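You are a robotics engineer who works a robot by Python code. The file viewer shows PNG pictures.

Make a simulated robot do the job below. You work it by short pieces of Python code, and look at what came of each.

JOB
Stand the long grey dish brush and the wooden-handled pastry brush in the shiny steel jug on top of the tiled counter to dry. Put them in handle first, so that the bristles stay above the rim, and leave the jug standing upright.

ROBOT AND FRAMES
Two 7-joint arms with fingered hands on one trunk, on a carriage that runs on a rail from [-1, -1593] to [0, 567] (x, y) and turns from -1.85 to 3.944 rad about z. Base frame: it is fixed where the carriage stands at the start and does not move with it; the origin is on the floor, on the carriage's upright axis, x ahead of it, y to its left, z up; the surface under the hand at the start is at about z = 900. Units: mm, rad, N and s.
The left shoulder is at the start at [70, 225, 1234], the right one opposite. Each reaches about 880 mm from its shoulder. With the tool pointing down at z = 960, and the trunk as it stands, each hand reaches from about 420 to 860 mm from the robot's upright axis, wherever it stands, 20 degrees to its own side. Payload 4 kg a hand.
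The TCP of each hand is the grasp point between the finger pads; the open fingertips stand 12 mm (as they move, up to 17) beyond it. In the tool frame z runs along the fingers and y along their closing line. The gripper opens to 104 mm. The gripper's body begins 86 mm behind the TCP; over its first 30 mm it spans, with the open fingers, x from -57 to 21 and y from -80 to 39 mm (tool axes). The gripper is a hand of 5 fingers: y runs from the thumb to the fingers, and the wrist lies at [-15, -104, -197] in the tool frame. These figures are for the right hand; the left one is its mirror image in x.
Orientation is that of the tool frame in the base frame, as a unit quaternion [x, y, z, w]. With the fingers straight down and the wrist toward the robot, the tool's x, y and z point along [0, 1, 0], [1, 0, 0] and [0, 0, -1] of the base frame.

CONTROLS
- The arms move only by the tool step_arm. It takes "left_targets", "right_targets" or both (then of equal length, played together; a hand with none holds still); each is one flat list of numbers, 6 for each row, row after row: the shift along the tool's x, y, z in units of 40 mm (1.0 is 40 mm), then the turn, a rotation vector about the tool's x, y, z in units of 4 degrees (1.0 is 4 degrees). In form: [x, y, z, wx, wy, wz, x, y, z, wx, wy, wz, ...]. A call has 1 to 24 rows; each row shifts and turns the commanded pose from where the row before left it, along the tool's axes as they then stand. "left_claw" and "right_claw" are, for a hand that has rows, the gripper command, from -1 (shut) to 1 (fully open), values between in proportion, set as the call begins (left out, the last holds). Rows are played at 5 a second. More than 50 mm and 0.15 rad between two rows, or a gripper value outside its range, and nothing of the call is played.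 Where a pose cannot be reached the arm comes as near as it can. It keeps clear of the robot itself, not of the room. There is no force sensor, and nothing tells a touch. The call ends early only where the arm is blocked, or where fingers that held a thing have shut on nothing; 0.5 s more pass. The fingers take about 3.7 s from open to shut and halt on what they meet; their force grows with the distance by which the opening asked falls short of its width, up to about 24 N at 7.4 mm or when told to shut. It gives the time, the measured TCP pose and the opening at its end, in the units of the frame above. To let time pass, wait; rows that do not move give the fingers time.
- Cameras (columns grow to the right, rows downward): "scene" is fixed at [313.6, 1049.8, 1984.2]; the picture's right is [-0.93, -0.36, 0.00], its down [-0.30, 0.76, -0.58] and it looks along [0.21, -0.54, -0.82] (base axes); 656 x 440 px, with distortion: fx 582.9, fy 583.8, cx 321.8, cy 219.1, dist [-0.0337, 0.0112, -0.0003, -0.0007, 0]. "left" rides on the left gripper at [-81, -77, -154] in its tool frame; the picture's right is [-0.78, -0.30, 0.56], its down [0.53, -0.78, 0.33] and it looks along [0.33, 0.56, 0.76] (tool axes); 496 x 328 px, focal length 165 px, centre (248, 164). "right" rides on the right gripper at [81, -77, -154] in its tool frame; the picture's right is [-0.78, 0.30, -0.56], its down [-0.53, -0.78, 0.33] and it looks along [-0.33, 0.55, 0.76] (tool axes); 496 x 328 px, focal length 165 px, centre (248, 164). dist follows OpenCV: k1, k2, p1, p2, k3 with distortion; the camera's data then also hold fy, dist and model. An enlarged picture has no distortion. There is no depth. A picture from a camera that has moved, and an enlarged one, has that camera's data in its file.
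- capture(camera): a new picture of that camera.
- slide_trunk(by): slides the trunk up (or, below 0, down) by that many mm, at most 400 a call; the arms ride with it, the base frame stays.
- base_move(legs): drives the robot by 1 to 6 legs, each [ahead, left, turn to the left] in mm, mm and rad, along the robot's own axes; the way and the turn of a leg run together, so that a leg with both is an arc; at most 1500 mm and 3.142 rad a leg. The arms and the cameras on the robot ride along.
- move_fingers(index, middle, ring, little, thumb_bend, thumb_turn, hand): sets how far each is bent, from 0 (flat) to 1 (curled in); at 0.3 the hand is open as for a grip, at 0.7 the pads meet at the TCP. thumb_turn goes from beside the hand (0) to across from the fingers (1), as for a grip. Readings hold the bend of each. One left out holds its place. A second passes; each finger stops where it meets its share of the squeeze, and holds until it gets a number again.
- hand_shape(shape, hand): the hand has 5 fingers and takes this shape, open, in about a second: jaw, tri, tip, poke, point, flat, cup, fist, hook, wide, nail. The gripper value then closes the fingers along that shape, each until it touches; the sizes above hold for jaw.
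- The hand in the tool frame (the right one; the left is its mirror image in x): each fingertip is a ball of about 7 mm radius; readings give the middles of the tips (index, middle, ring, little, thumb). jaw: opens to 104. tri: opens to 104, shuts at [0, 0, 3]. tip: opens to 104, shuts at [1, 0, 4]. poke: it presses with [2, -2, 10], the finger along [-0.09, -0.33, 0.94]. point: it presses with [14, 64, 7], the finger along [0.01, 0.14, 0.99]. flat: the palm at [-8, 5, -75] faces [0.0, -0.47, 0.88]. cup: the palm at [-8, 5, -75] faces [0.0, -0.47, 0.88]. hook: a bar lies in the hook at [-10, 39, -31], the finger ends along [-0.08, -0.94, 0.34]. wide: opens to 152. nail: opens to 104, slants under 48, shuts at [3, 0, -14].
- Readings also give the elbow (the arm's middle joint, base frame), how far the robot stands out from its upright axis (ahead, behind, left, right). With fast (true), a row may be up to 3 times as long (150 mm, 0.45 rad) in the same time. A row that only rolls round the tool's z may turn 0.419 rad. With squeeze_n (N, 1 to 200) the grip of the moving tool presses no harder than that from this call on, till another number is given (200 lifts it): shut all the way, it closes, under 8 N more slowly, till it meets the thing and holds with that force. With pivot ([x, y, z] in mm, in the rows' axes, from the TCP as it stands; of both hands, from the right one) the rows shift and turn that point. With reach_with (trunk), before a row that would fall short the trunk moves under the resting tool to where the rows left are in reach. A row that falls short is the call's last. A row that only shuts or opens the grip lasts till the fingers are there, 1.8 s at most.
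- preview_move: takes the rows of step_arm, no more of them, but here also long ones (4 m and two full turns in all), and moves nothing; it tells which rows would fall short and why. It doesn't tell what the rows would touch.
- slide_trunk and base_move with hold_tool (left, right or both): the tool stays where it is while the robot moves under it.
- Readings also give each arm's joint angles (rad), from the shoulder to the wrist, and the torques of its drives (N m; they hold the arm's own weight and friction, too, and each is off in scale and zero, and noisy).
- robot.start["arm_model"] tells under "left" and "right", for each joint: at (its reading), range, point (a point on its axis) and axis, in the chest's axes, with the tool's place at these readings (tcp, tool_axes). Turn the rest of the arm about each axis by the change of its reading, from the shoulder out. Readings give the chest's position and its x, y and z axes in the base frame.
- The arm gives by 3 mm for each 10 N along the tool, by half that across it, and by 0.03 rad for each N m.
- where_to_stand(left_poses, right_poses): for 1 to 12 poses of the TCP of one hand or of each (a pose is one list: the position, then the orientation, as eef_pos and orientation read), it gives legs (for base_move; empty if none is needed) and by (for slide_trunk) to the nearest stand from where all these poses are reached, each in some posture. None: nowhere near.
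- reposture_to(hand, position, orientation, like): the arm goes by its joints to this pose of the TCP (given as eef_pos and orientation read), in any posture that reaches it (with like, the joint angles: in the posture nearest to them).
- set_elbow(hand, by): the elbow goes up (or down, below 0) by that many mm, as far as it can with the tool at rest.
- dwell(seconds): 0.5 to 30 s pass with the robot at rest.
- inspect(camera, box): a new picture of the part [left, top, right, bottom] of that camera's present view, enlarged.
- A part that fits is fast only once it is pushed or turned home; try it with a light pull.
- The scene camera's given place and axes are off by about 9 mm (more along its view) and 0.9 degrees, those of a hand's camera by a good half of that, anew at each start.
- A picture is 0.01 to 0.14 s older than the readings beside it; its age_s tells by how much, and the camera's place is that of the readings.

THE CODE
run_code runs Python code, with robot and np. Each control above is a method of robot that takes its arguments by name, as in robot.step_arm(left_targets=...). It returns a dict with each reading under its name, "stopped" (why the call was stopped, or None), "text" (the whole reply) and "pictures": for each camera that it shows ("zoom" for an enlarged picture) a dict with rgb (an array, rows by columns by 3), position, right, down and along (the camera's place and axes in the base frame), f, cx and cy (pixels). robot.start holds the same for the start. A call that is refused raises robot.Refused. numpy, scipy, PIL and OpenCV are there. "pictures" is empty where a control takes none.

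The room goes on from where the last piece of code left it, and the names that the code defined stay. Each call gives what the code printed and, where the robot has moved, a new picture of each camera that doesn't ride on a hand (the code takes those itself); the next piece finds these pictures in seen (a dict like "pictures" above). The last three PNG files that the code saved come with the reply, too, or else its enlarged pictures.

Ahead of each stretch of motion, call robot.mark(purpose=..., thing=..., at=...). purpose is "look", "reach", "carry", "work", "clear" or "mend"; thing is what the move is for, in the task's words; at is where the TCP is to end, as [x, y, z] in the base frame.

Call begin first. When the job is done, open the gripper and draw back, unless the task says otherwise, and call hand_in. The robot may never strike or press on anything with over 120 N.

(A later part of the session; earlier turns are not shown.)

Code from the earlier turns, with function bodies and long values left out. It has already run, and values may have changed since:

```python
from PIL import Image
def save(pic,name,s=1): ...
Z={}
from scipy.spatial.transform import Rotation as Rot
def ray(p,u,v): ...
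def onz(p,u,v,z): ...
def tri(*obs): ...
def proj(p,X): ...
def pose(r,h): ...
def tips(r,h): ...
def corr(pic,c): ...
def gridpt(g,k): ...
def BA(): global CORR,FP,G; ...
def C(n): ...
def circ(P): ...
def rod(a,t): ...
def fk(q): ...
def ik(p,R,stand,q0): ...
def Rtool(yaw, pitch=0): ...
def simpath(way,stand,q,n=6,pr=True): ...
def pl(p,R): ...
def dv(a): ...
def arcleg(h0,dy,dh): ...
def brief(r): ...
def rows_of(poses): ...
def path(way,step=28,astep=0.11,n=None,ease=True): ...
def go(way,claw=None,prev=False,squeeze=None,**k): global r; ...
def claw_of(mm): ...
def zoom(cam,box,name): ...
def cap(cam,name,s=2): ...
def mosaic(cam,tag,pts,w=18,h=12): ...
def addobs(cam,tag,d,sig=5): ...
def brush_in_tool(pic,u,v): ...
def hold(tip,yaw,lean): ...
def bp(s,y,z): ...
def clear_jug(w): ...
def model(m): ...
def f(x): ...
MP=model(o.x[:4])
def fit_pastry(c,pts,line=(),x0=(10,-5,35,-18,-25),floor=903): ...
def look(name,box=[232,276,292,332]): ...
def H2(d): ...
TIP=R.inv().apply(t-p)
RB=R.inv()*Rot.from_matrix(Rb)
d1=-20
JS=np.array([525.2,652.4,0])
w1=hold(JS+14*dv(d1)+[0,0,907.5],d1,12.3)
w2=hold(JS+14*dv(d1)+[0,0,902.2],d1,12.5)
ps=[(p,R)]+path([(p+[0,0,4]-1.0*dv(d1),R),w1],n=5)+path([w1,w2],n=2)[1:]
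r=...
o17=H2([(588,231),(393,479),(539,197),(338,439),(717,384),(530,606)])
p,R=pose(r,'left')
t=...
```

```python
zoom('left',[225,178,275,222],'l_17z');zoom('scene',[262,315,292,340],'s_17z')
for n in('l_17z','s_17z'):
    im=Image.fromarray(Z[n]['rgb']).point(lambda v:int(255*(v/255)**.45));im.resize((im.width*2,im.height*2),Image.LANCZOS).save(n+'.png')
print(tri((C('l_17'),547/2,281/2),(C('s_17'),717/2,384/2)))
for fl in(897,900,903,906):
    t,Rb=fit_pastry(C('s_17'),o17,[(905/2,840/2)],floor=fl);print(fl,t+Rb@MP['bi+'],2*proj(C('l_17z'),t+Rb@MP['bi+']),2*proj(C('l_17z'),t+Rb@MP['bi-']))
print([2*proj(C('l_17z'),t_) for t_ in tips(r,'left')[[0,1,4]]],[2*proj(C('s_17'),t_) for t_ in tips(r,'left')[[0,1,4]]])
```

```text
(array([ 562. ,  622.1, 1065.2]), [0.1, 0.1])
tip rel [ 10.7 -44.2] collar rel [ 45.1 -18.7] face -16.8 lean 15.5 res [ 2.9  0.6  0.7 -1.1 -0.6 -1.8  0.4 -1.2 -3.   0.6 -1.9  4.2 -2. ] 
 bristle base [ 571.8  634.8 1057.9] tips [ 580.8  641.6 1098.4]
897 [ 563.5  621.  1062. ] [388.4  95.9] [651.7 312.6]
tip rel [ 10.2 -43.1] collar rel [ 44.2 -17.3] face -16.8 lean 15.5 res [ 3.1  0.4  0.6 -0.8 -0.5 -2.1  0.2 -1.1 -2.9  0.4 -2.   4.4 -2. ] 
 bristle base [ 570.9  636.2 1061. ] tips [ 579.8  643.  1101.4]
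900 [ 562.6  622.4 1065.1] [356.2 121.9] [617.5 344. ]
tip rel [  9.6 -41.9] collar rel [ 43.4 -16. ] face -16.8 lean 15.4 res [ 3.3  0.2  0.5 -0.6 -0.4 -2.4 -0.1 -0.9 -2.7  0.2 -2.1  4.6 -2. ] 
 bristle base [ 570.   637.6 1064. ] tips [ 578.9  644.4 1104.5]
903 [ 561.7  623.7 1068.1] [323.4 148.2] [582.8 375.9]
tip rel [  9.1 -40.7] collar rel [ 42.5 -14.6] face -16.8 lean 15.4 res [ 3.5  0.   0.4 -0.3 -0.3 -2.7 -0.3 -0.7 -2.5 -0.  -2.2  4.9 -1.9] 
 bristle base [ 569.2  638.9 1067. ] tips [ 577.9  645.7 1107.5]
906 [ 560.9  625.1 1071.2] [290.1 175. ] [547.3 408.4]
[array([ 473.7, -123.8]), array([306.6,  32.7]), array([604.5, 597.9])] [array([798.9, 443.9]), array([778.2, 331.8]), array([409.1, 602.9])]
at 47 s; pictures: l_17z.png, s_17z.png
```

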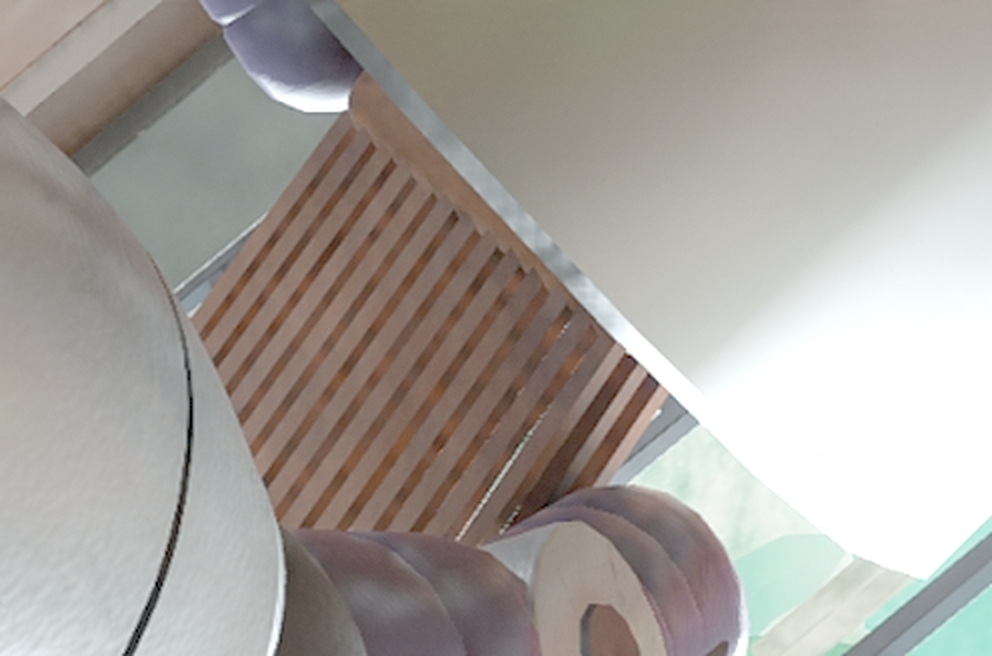

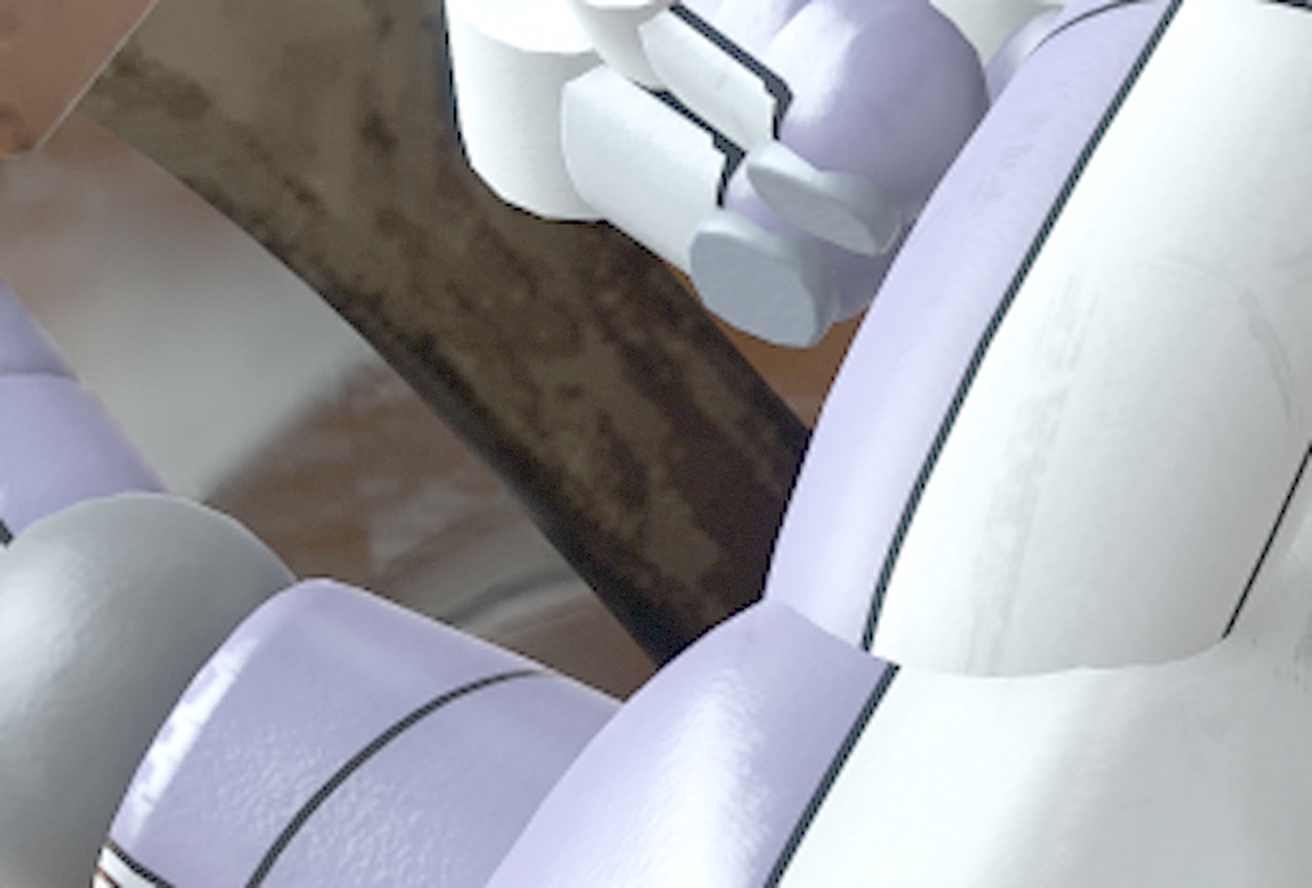

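```python
robot.mark(purpose='mend',thing='wooden-handled pastry brush',at=[float(v) for v in p+[0,0,-4]])
r=robot.move_fingers(thumb_bend=0.62,hand='left');brief(r)
def look2(n):
    look('s_%d'%n);zoom('left',[225,178,275,222],'l_%dz'%n)
    im=Image.fromarray(Z['l_%dz'%n]['rgb']).point(lambda v:int(255*(v/255)**.45));im.resize((im.width*2,im.height*2),Image.LANCZOS).save('l_%dz.png'%n)
    import os;os.remove('s_%d.png'%n)
look2(18)
```

```text
t 48.1 stopped None L [ 564.6  637.8 1062.4] x [0.058, -0.325, 0.944] z [0.884, -0.423, -0.2] gap 39.1 
  tips [[-9.5, 27.0, 3.7], [8.9, 23.5, 4.7], [25.2, -5.5, -65.0], [35.8, -6.3, -69.7], [-1.1, -27.7, 3.9]] [0.54, 0.57, 1.0, 1.0, 0.58, 1.0] 
  q [0.595, 0.951, -0.539, 1.813, 1.991, -0.885, -2.578] tau [12.22, 6.41, 7.04, 2.67, 0.59, 0.41, 0.03] elbow [147.4, 914.9, 1074.3] 
  base [-3.3, 399.7, 0.104] [-0.0, 401.7, 1234.4] R [520.6, 40.2, 1096.1]
at 48 s; pictures: scene, s_18b.png, l_18z.png
```

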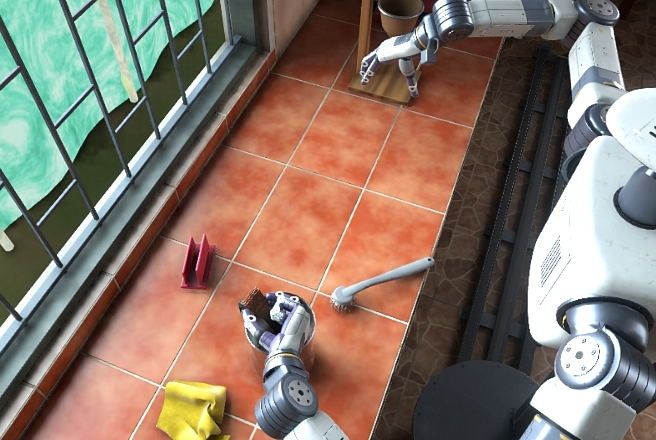

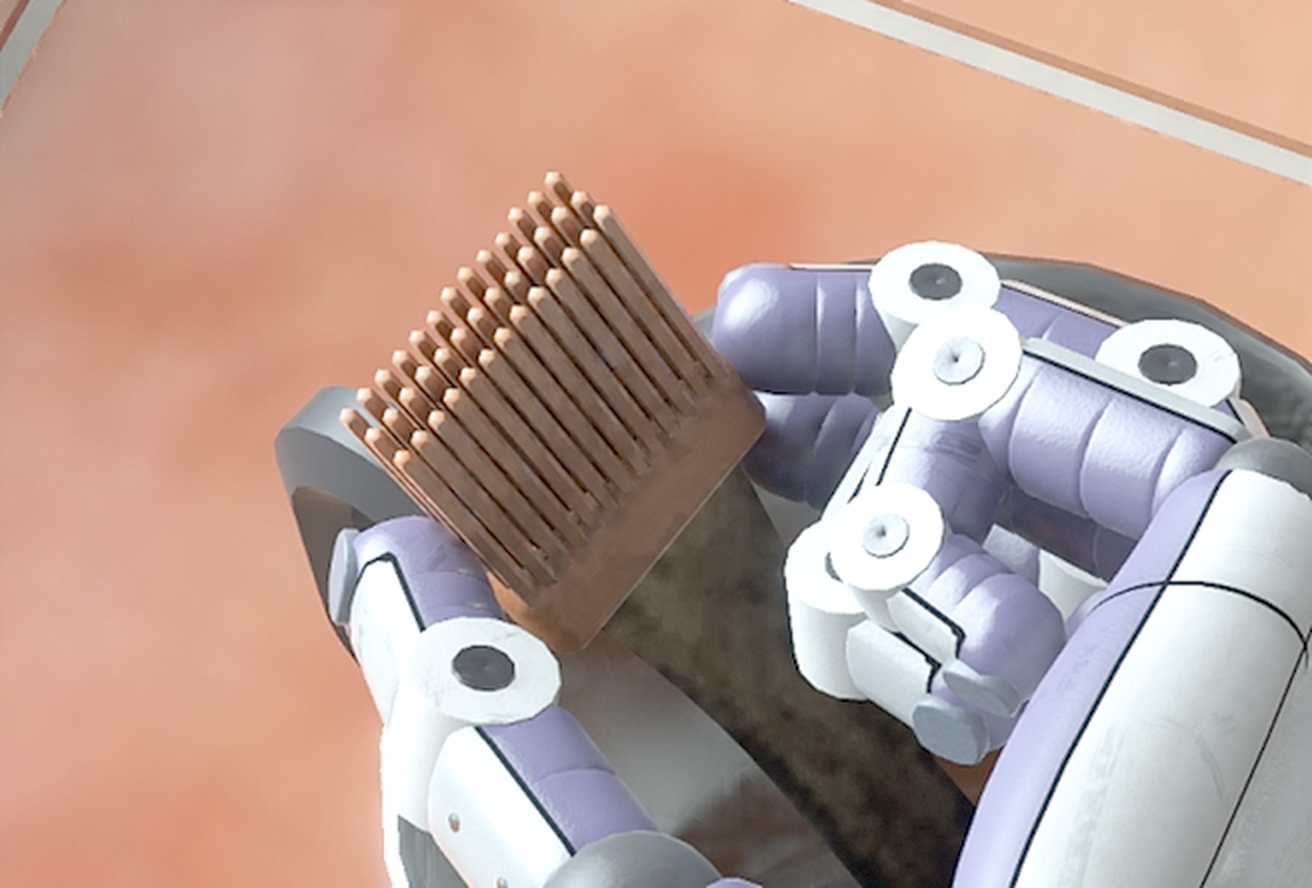

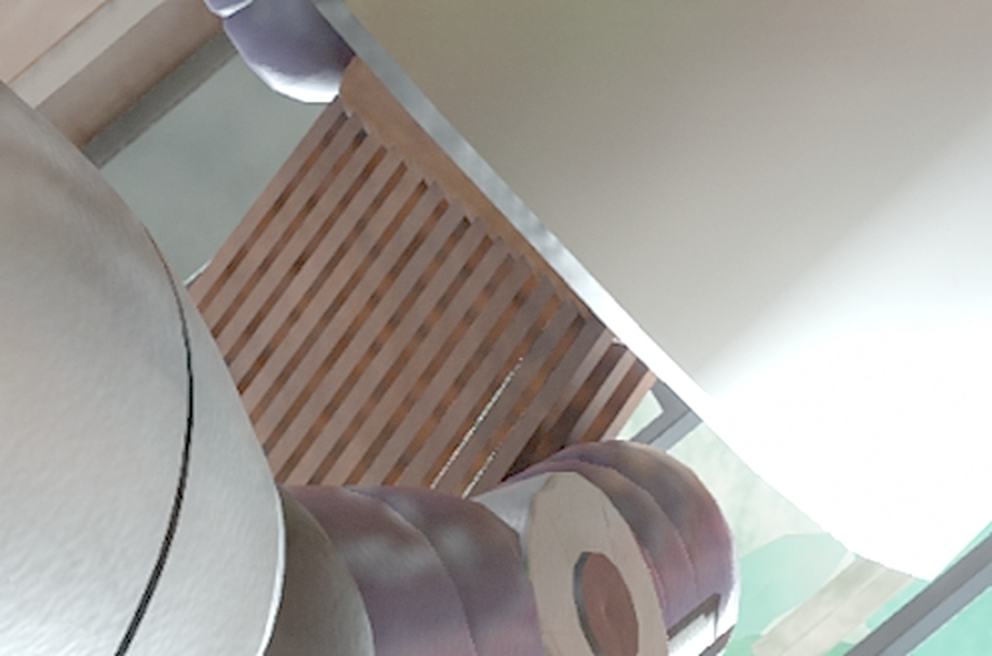

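```python
def fit2(n,sp_,line,lbi):
    X,e=tri((C('l_%dz'%n),lbi[0]/2,lbi[1]/2),(C('s_%d'%n),sp_[4][0]/2,sp_[4][1]/2));print('corner',X,e)
    t,Rb=fit_pastry(C('s_%d'%n),H2(sp_),[np.array(line)/2],floor=900);fl=900+X[2]-(t+Rb@MP['bi+'])[2];print('tip z',fl)
    t,Rb=fit_pastry(C('s_%d'%n),H2(sp_),[np.array(line)/2],floor=fl);print('tips in brush',((tips(r,'left')[[0,1,4]]-t)@Rb).ravel());return t,Rb
t,Rb=fit2(18,[(603,214),(403,459),(554,180),(349,417),(728,372),(535,597)],(905,830),(346,108))
p,R=pose(r,'left');TIP=R.inv().apply(t-p);RB=R.inv()*Rot.from_matrix(Rb);print(TIP,np.degrees(RB.as_rotvec()));FL=t[2]
print('now',clear_jug((p,R)))
for d,e,th,tw in[(-20,14,12.3,0),(-20,11,13.5,0),(-10,12,13,-10),(0,12,13,-15)]:
    Rw=Rtool(d,90-th)*Rot.from_rotvec([np.radians(tw),0,0])*RB.inv();w=(JS+e*dv(d)+[0,0,FL-2]-Rw.apply(TIP),Rw)
    print(d,e,th,tw,w[0],np.degrees((R.inv()*Rw).as_rotvec()),clear_jug(w))
```

```text
corner [ 561.7  620.5 1065.3] [0.3, 0.3]
tip rel [  9.2 -42.4] collar rel [ 43.7 -19. ] face -17.7 lean 15.1 res [ 2.4  1.   0.4 -0.9 -0.8 -1.8 -0.1 -0.3 -2.4  1.  -0.4  1.7 -1.2] 
 bristle base [ 570.4  634.5 1061.2] tips [ 579.5  640.6 1101.8]
tip z 900.0738005677356
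tip rel [  9.2 -42.4] collar rel [ 43.7 -18.9] face -17.7 lean 15.1 res [ 2.4  1.   0.4 -0.9 -0.8 -1.8 -0.1 -0.3 -2.4  1.  -0.4  1.7 -1.2] 
 bristle base [ 570.4  634.5 1061.3] tips [ 579.5  640.6 1101.8]
tips in brush [145.8  18.2  -6.1 163.6  24.1  -4.4 179.3 -25.4   0.2]
[-145.9   80.2   17.4] [  5.9   2.3 -28.8]
now [6.4, 19.6, 13.5, 6.6, 10.2, 19.2, 19.4, 33.5]
-20 14 12.3 0 [ 566.1  638.7 1063. ] [-1.4 -4.2 11.9] [7.6, 22.7, 17.0, 10.8, 14.8, 25.1, 30.3, 47.3]
-20 11 13.5 0 [ 566.5  638.6 1062.3] [-1.9 -5.3 11.7] [7.4, 22.6, 18.2, 12.1, 14.0, 24.5, 30.6, 48.5]
-10 12 13 -10 [ 568.4  647.1 1062.5] [-1.8 -4.3  9.6] [9.2, 26.5, 17.2, 10.7, 13.3, 21.3, 25.4, 47.9]
0 12 13 -15 [ 568.8  655.2 1062.5] [ 2.8 -5.6  7.3] [9.9, 28.0, 16.0, 9.6, 13.0, 19.9, 23.4, 48.1]
at 48 s; pictures: none, as the robot has not moved
```

```python
w1=hold(JS+14*dv(d1)+[0,0,FL+3],d1,12.3)
robot.mark(purpose='mend',thing='wooden-handled pastry brush',at=[float(v) for v in w1[0]+[0,0,-5]])
ps=[(p,R)]+path([(p+[0,0,4],R),w1],n=5)
r=robot.step_arm(left_targets=rows_of(ps));brief(r)
look2(19)
```

```text
t 49.7 stopped None L [ 567.1  639.8 1068.2] x [0.028, -0.525, 0.851] z [0.869, -0.407, -0.28] gap 39.1 
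  tips [[-9.5, 27.0, 3.7], [8.9, 23.5, 4.7], [25.2, -5.5, -65.0], [35.8, -6.3, -69.7], [0.3, -26.3, 4.2]] [0.54, 0.57, 1.0, 1.0, 0.58, 1.0] 
  q [0.757, 0.974, -0.653, 1.831, 1.836, -0.988, -2.499] tau [14.17, 5.07, 7.46, 2.09, 0.69, 0.63, -0.02] elbow [166.4, 918.1, 1100.8] 
  base [-3.3, 399.7, 0.104] [0.1, 401.7, 1234.6] R [520.7, 40.3, 1096.1]
at 50 s; pictures: scene, s_19b.png, l_19z.png
```

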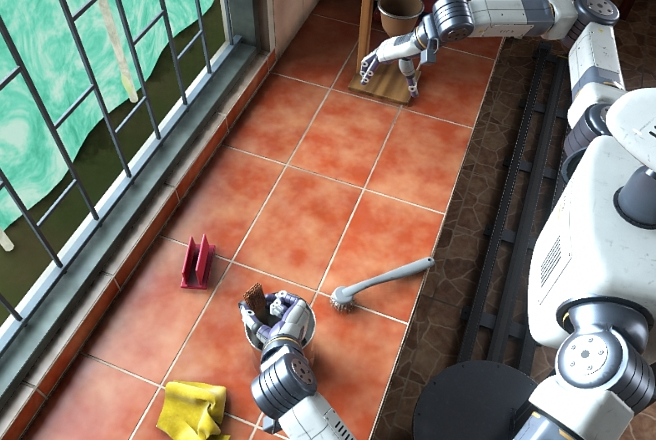

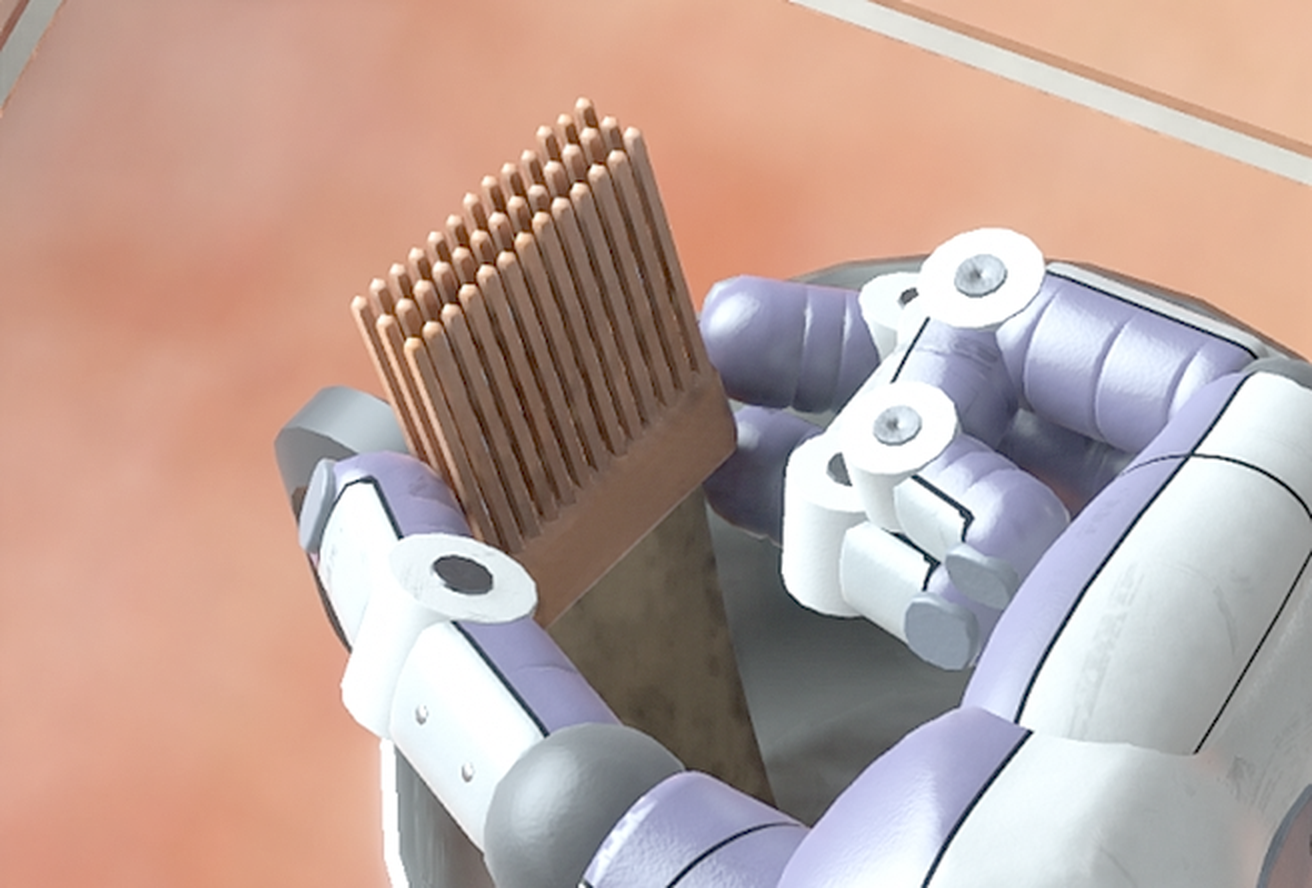

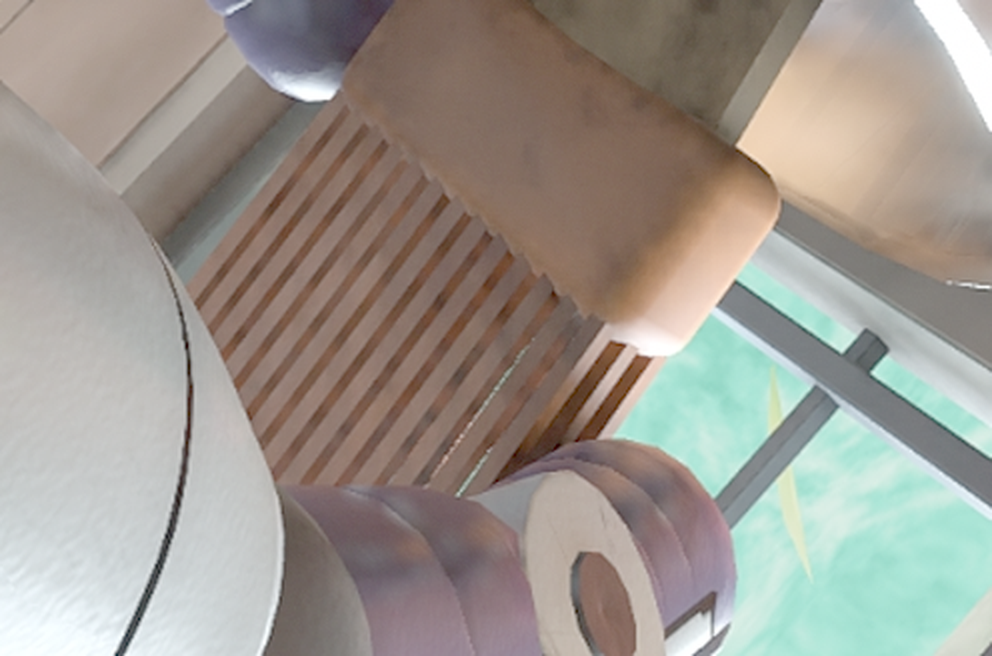

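```python
t,Rb=fit2(19,[(632,136),(414,346),(584,106),(360,304),(707,369),(504,553)],(716,750),(346,107))
p,R=pose(r,'left');dz=FL-3-t[2];print(dz)
go([(p+[0,0,dz]-0.7*dv(d1),R)],n=3)
look2(20)
```

```text
corner [ 562.9  622.1 1068.1] [0.1, 0.1]
tip rel [14.7 -7.1] collar rel [ 46.7 -18.5] face -20.3 lean 12.2 res [ 1.7  1.5 -0.8 -1.1 -1.1 -1.9 -0.5  0.7  1.9 -2.5 -0.4  2.9  0.8] 
 bristle base [ 573.3  633.4 1063.2] tips [ 581.7  630.3 1104.2]
tip z 904.0085065423996
tip rel [13.9 -5.5] collar rel [ 45.5 -16.7] face -20.2 lean 12.1 res [ 2.   1.2 -0.9 -0.8 -1.  -2.3 -0.8  0.9  2.1 -2.7 -0.6  3.3  0.9] 
 bristle base [ 572.1  635.2 1067.3] tips [ 580.4  632.3 1108.4]
tips in brush [145.   16.6  -5.7 162.7  22.6  -3.9 179.1 -25.    0.7]
-6.934705974663984
rows 3 max 3.5 0.0
t 50.8 stopped None L [ 565.6  639.9 1061. ] x [0.026, -0.524, 0.851] z [0.868, -0.41, -0.279] gap 36.0 
  tips [[-8.9, 26.6, 3.7], [8.9, 23.5, 4.7], [25.2, -5.5, -65.0], [35.8, -6.3, -69.7], [0.2, -25.0, 3.0]] [0.55, 0.57, 1.0, 1.0, 0.58, 1.0] 
  q [0.74, 0.974, -0.651, 1.829, 1.836, -0.979, -2.513] tau [12.77, 6.36, 7.92, 2.17, 0.48, 0.72, 0.01] elbow [161.5, 921.4, 1098.2] 
  base [-3.3, 399.7, 0.104] [-0.1, 401.4, 1234.6] R [520.5, 40.0, 1096.1]
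at 51 s; pictures: scene, s_20b.png, l_20z.png
```

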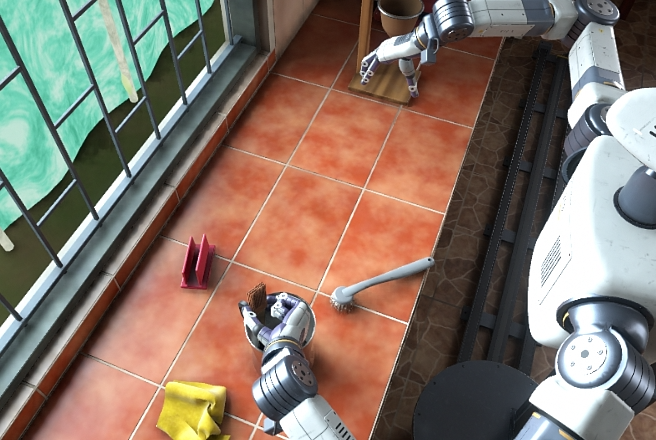

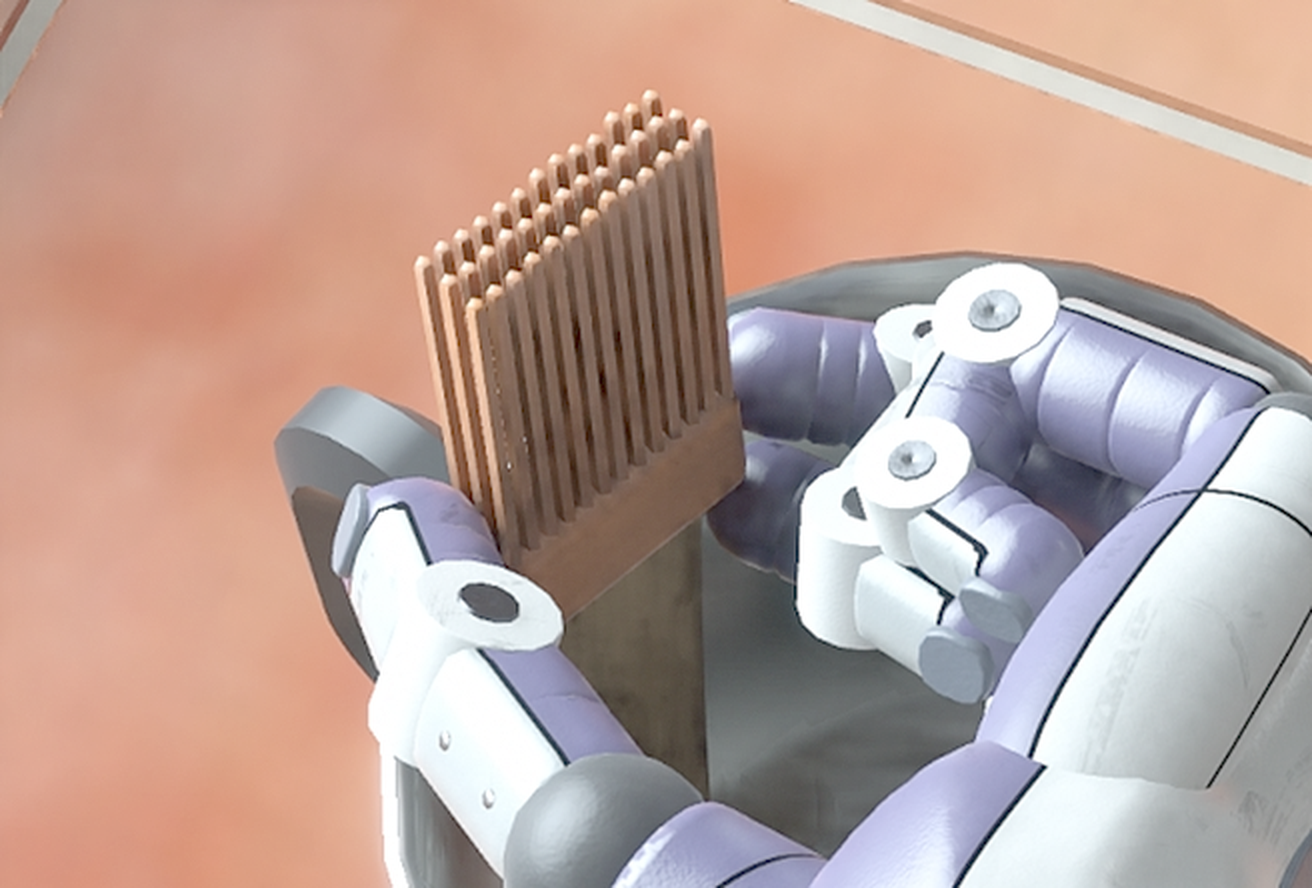

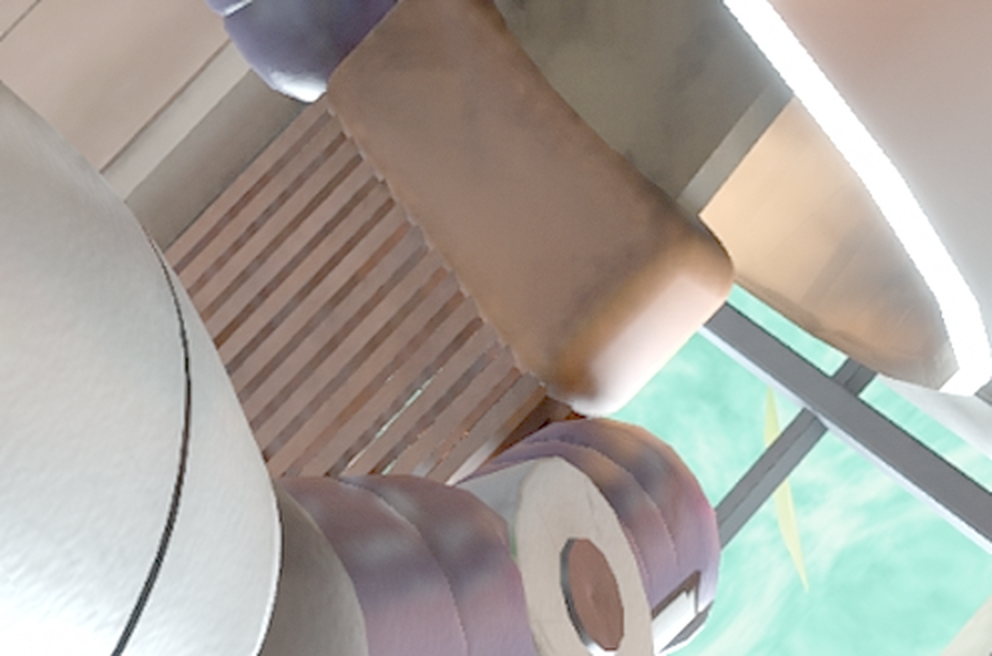

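```python
t,Rb=fit2(20,[(701,126),(474,304),(651,98),(423,264),(726,396),(518,562)],(640,760),(327,108))
p,R=pose(r,'left');print(clear_jug((p,R)))
```

```text
corner [ 561.1  621.1 1061.3] [0.5, 0.5]
tip rel [26.5 22.5] collar rel [ 46.  -17.1] face -20.9 lean 16.0 res [ 0.7  3.5  2.5 -1.5 -2.  -0.4  0.3 -0.  -1.6  0.2 -2.3 -1.4 -2.5] 
 bristle base [ 572.1  633.6 1060.5] tips [ 577.2  623.2 1100.9]
tip z 903.072915159536
tip rel [25.7 23.8] collar rel [ 45.1 -15.6] face -20.8 lean 15.9 res [ 0.9  3.2  2.4 -1.3 -1.9 -0.8  0.1  0.  -1.5  0.2 -2.4 -0.9 -2.3] 
 bristle base [ 571.2  635.1 1063.7] tips [ 576.3  624.7 1104.1]
tips in brush [145.8  20.8  -6.4 163.6  23.5  -4.6 170.2 -25.1   0.3]
[8.5, 23.8, 15.5, 9.1, 12.9, 23.4, 28.4, 46.3]
at 51 s; pictures: none, as the robot has not moved
```

```python
TIP=R.inv().apply(t-p);RB=R.inv()*Rot.from_matrix(Rb)
w1=hold(JS+15*dv(d1)+[0,0,903.5],d1,12.0);print(w1[0],clear_jug(w1))
robot.mark(purpose='mend',thing='wooden-handled pastry brush',at=[float(v) for v in w1[0]+[0,0,-4]])
ps=[(p,R)]+path([(p+[0,0,2.5],R),w1],n=5)
r=robot.step_arm(left_targets=rows_of(ps));brief(r)
r=robot.move_fingers(index=0.48,hand='left');brief(r)
look2(21)
```

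```text
[ 566.1  639.6 1063.8] [7.7, 22.3, 19.3, 13.1, 11.1, 19.8, 22.6, 42.0]
t 52.5 stopped None L [ 564.9  639.1 1063.4] x [0.101, -0.367, 0.925] z [0.855, -0.443, -0.269] gap 35.4 
  tips [[-9.9, 26.1, 5.7], [9.4, 24.2, 5.2], [25.2, -5.5, -65.0], [35.8, -6.3, -69.7], [1.2, -23.3, 4.1]] [0.55, 0.56, 1.0, 1.0, 0.61, 1.0] 
  q [0.675, 0.949, -0.586, 1.775, 1.988, -0.969, -2.534] tau [12.81, 6.26, 7.13, 3.23, 0.79, 0.43, 0.05] elbow [159.8, 916.9, 1084.9] 
  base [-3.3, 399.7, 0.104] [-0.0, 401.6, 1234.6] R [520.6, 40.2, 1096.1]
t 53.3 stopped None L [ 564.7  639.2 1063.5] x [0.099, -0.365, 0.926] z [0.856, -0.443, -0.266] gap 43.3 
  tips [[-9.0, 34.0, 4.6], [9.4, 25.2, 4.5], [25.2, -5.5, -65.0], [35.8, -6.3, -69.7], [1.2, -23.3, 4.1]] [0.48, 0.56, 1.0, 1.0, 0.61, 1.0] 
  q [0.674, 0.949, -0.586, 1.777, 1.988, -0.967, -2.534] tau [12.85, 6.2, 6.78, 2.8, 0.69, 0.41, 0.08] elbow [159.8, 916.9, 1084.9] 
  base [-3.3, 399.7, 0.104] [-0.1, 401.7, 1234.6] R [520.5, 40.3, 1096.2]
at 53 s; pictures: scene, s_21b.png, l_21z.png
```

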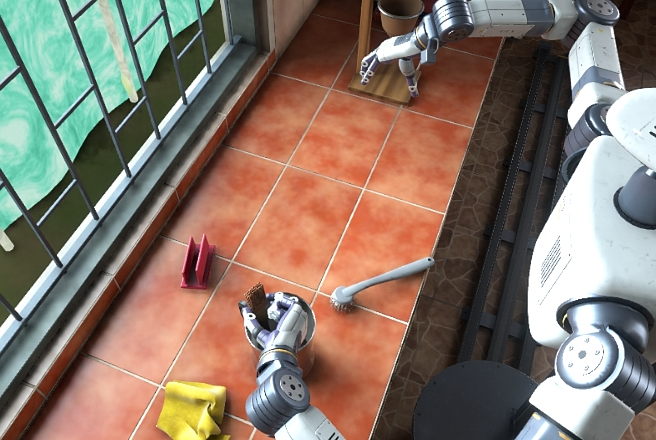

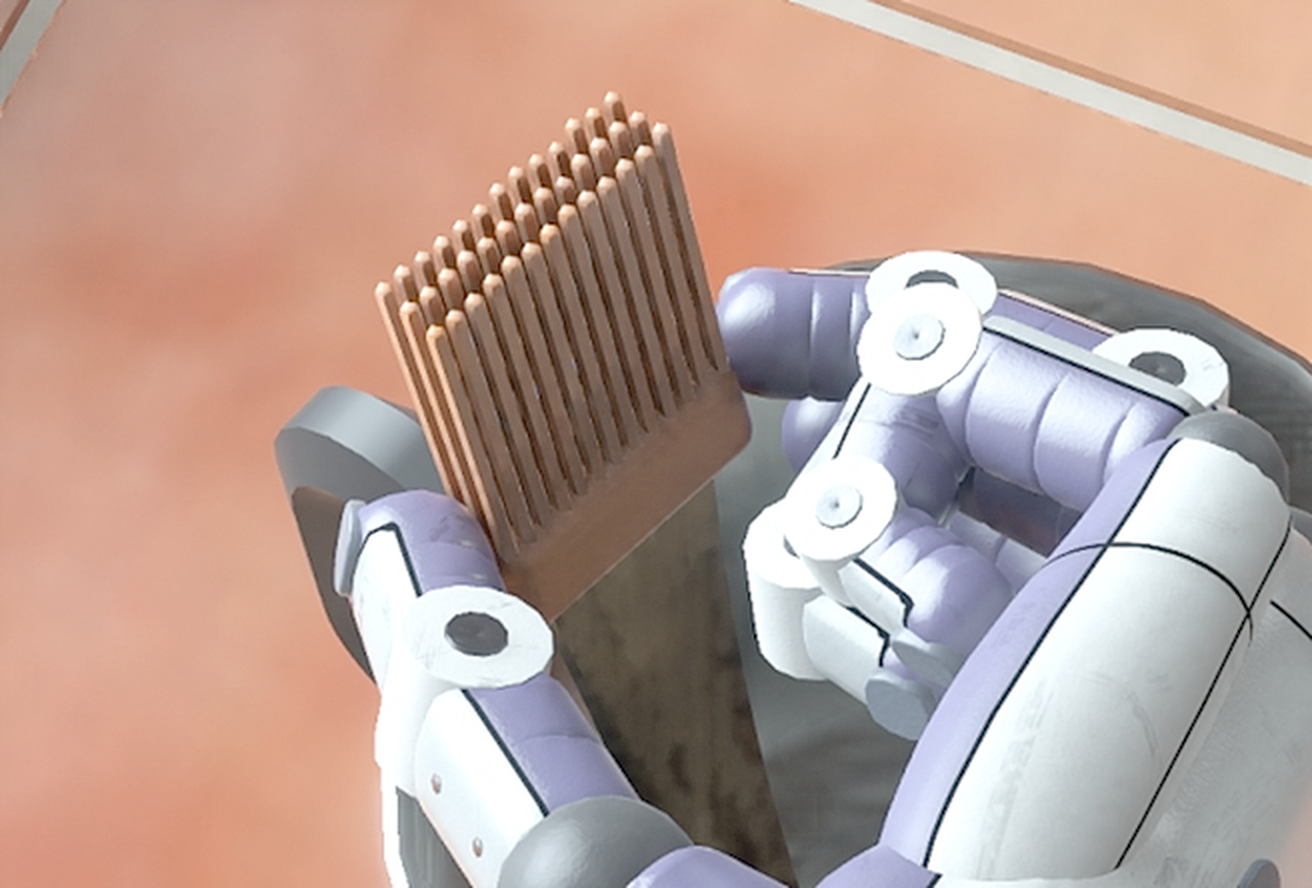

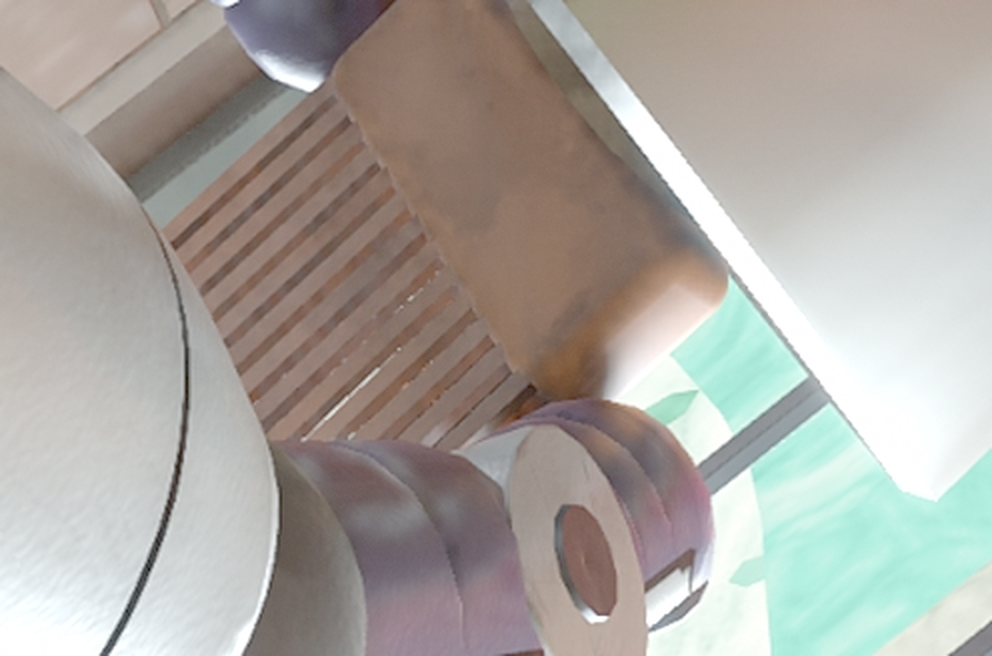

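```python
t,Rb=fit2(21,[(661,131),(435,333),(612,100),(384,290),(721,371),(510,546)],(742,850),(333,92))
p,R=pose(r,'left');dz=900.0-t[2];print(dz)
go([(p+[0,0,dz],R)],n=2)
look2(22)
```

```text
corner [ 561.4  621.1 1066.9] [0.4, 0.4]
tip rel [17.8 -3.6] collar rel [ 45.7 -19.1] face -21.9 lean 11.5 res [ 1.   2.3 -0.6 -1.2 -0.9 -1.6 -1.4  0.2  2.2 -2.9  0.8  2.6  1.2] 
 bristle base [ 572.1  632.6 1063.6] tips [ 579.5  628.6 1104.8]
tip z 902.9026525597917
tip rel [17.1 -2.5] collar rel [ 44.8 -17.8] face -21.9 lean 11.4 res [ 1.2  2.  -0.8 -1.  -0.8 -1.9 -1.6  0.3  2.4 -3.   0.7  2.9  1.3] 
 bristle base [ 571.3  634.  1066.6] tips [ 578.5  630.  1107.8]
tips in brush [144.1  28.1  -6.9 164.2  24.8  -5.3 169.5 -23.8  -0.5]
-2.9026525597917043
rows 2 max 1.5 0.0
t 54.2 stopped None L [ 565.5  638.4 1061.5] x [0.099, -0.365, 0.926] z [0.856, -0.443, -0.266] gap 42.9 
  tips [[-9.0, 34.0, 4.6], [9.4, 25.2, 4.5], [25.2, -5.5, -65.0], [35.8, -6.3, -69.7], [1.2, -23.3, 4.1]] [0.48, 0.56, 1.0, 1.0, 0.61, 1.0] 
  q [0.67, 0.946, -0.586, 1.772, 1.984, -0.965, -2.539] tau [13.15, 5.89, 6.8, 1.99, 0.47, 0.45, 0.1] elbow [160.8, 914.1, 1081.6] 
  base [-3.3, 399.7, 0.104] [-0.2, 401.5, 1234.6] R [520.4, 40.1, 1096.2]
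at 54 s; pictures: scene, s_22b.png, l_22z.png
```

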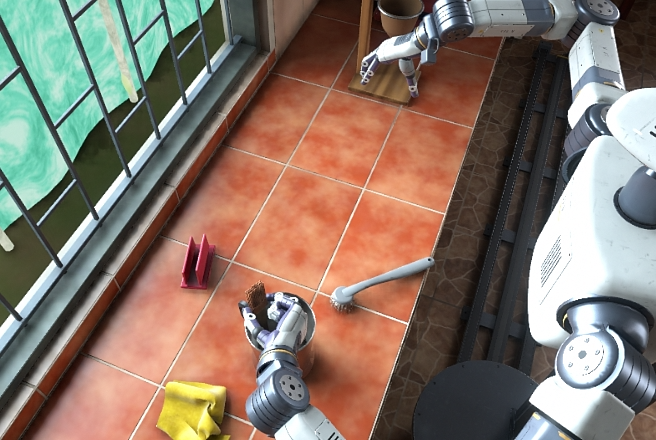

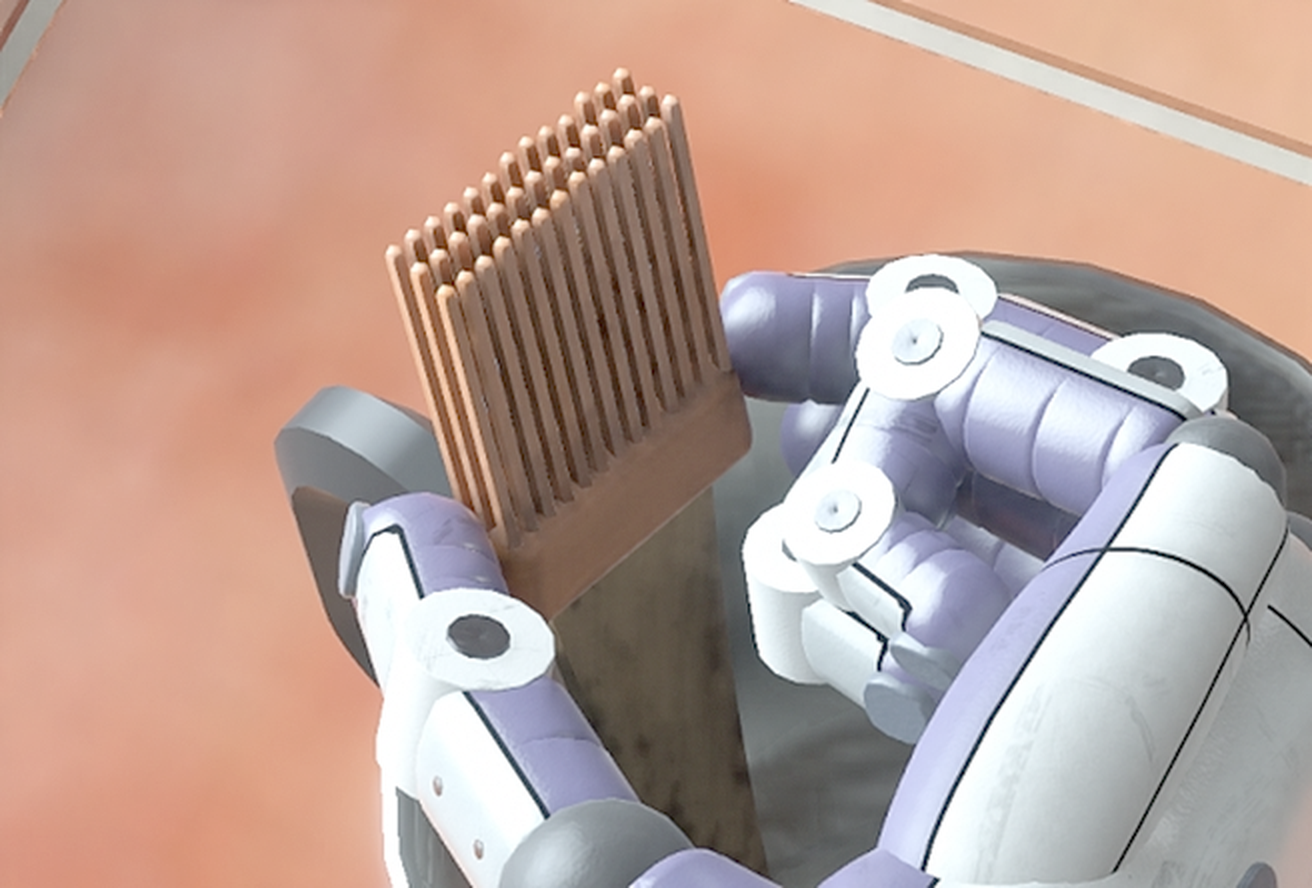

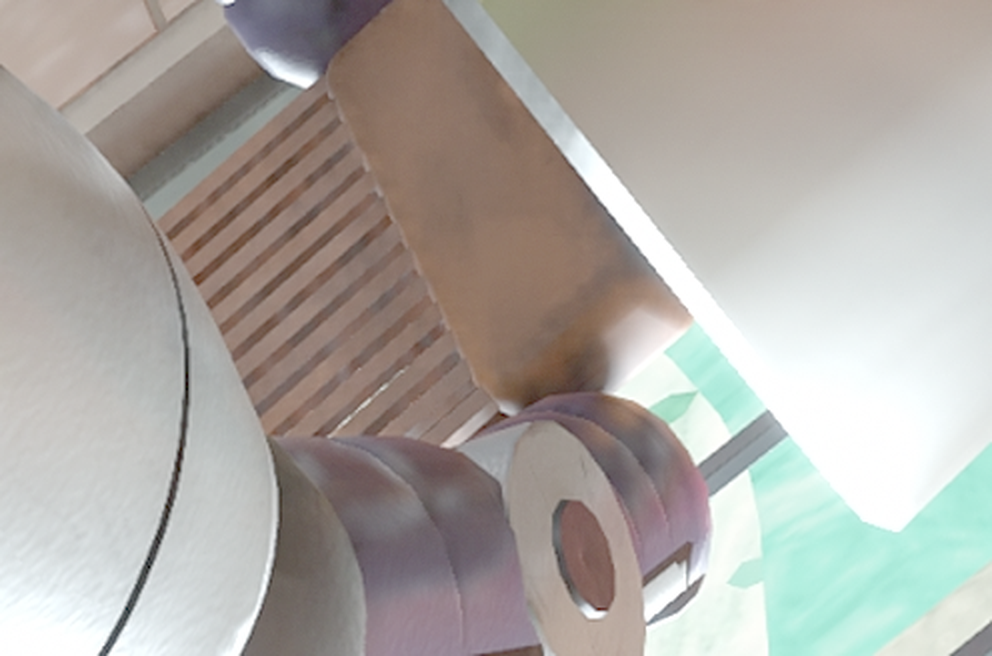

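```python
t,Rb=fit2(22,[(671,102),(447,292),(622,77),(395,254),(724,371),(515,532)],(724,835),(328,88))
```

```text
corner [ 562.3  619.7 1063.8] [0.1, 0.1]
tip rel [13.3  9.6] collar rel [ 46.2 -20.7] face -21.6 lean 16.2 res [ 0.7  2.8 -0.8 -1.6 -1.2 -1.6 -1.1 -0.2  2.9 -3.4  1.3  3.4  1.7] 
 bristle base [ 572.8  630.4 1060.4] tips [ 581.4  622.4 1100.7]
tip z 904.1043483715198
tip rel [12.4 11.3] collar rel [ 44.9 -18.7] face -21.5 lean 16.1 res [ 1.   2.4 -1.  -1.3 -1.1 -2.1 -1.4 -0.1  3.2 -3.4  1.2  3.9  1.9] 
 bristle base [ 571.5  632.3 1064.6] tips [ 580.1  624.5 1104.9]
tips in brush [145.8  28.6  -6.1 165.7  23.9  -5.6 167.7 -24.9   0.2]
at 54 s; pictures: none, as the robot has not moved
```

```python
p,R=pose(r,'left');TIP=R.inv().apply(t-p);RB=R.inv()*Rot.from_matrix(Rb)
w1=hold(JS+21*dv(d1)+[0,0,t[2]+0.6],d1,10.2);print(w1[0]-p,clear_jug(w1))
robot.mark(purpose='mend',thing='wooden-handled pastry brush',at=[float(v) for v in w1[0]])
ps=[(p,R)]+path([(p+[0,0,3],R),(w1[0]+[0,0,1.5],w1[1])],n=4)+[w1]
r=robot.step_arm(left_targets=rows_of(ps));brief(r)
look2(23)
```

```text
[1.2 2.2 3.5] [6.5, 20.9, 16.2, 8.9, 10.3, 16.6, 15.4, 31.9]
t 55.7 stopped None L [ 566.8  642.  1063.2] x [0.068, -0.247, 0.967] z [0.876, -0.45, -0.177] gap 42.4 
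  tips [[-9.0, 34.0, 4.6], [9.4, 25.2, 4.5], [25.2, -5.5, -65.0], [35.8, -6.3, -69.7], [-1.5, -21.7, 3.8]] [0.48, 0.56, 1.0, 1.0, 0.61, 1.0] 
  q [0.567, 0.923, -0.499, 1.763, 2.086, -0.913, -2.641] tau [13.07, 5.96, 7.45, 3.04, 0.8, 0.47, -0.03] elbow [144.1, 911.6, 1064.0] 
  base [-3.3, 399.7, 0.104] [0.1, 401.7, 1234.6] R [520.7, 40.3, 1096.1]
at 56 s; pictures: scene, s_23b.png, l_23z.png
```

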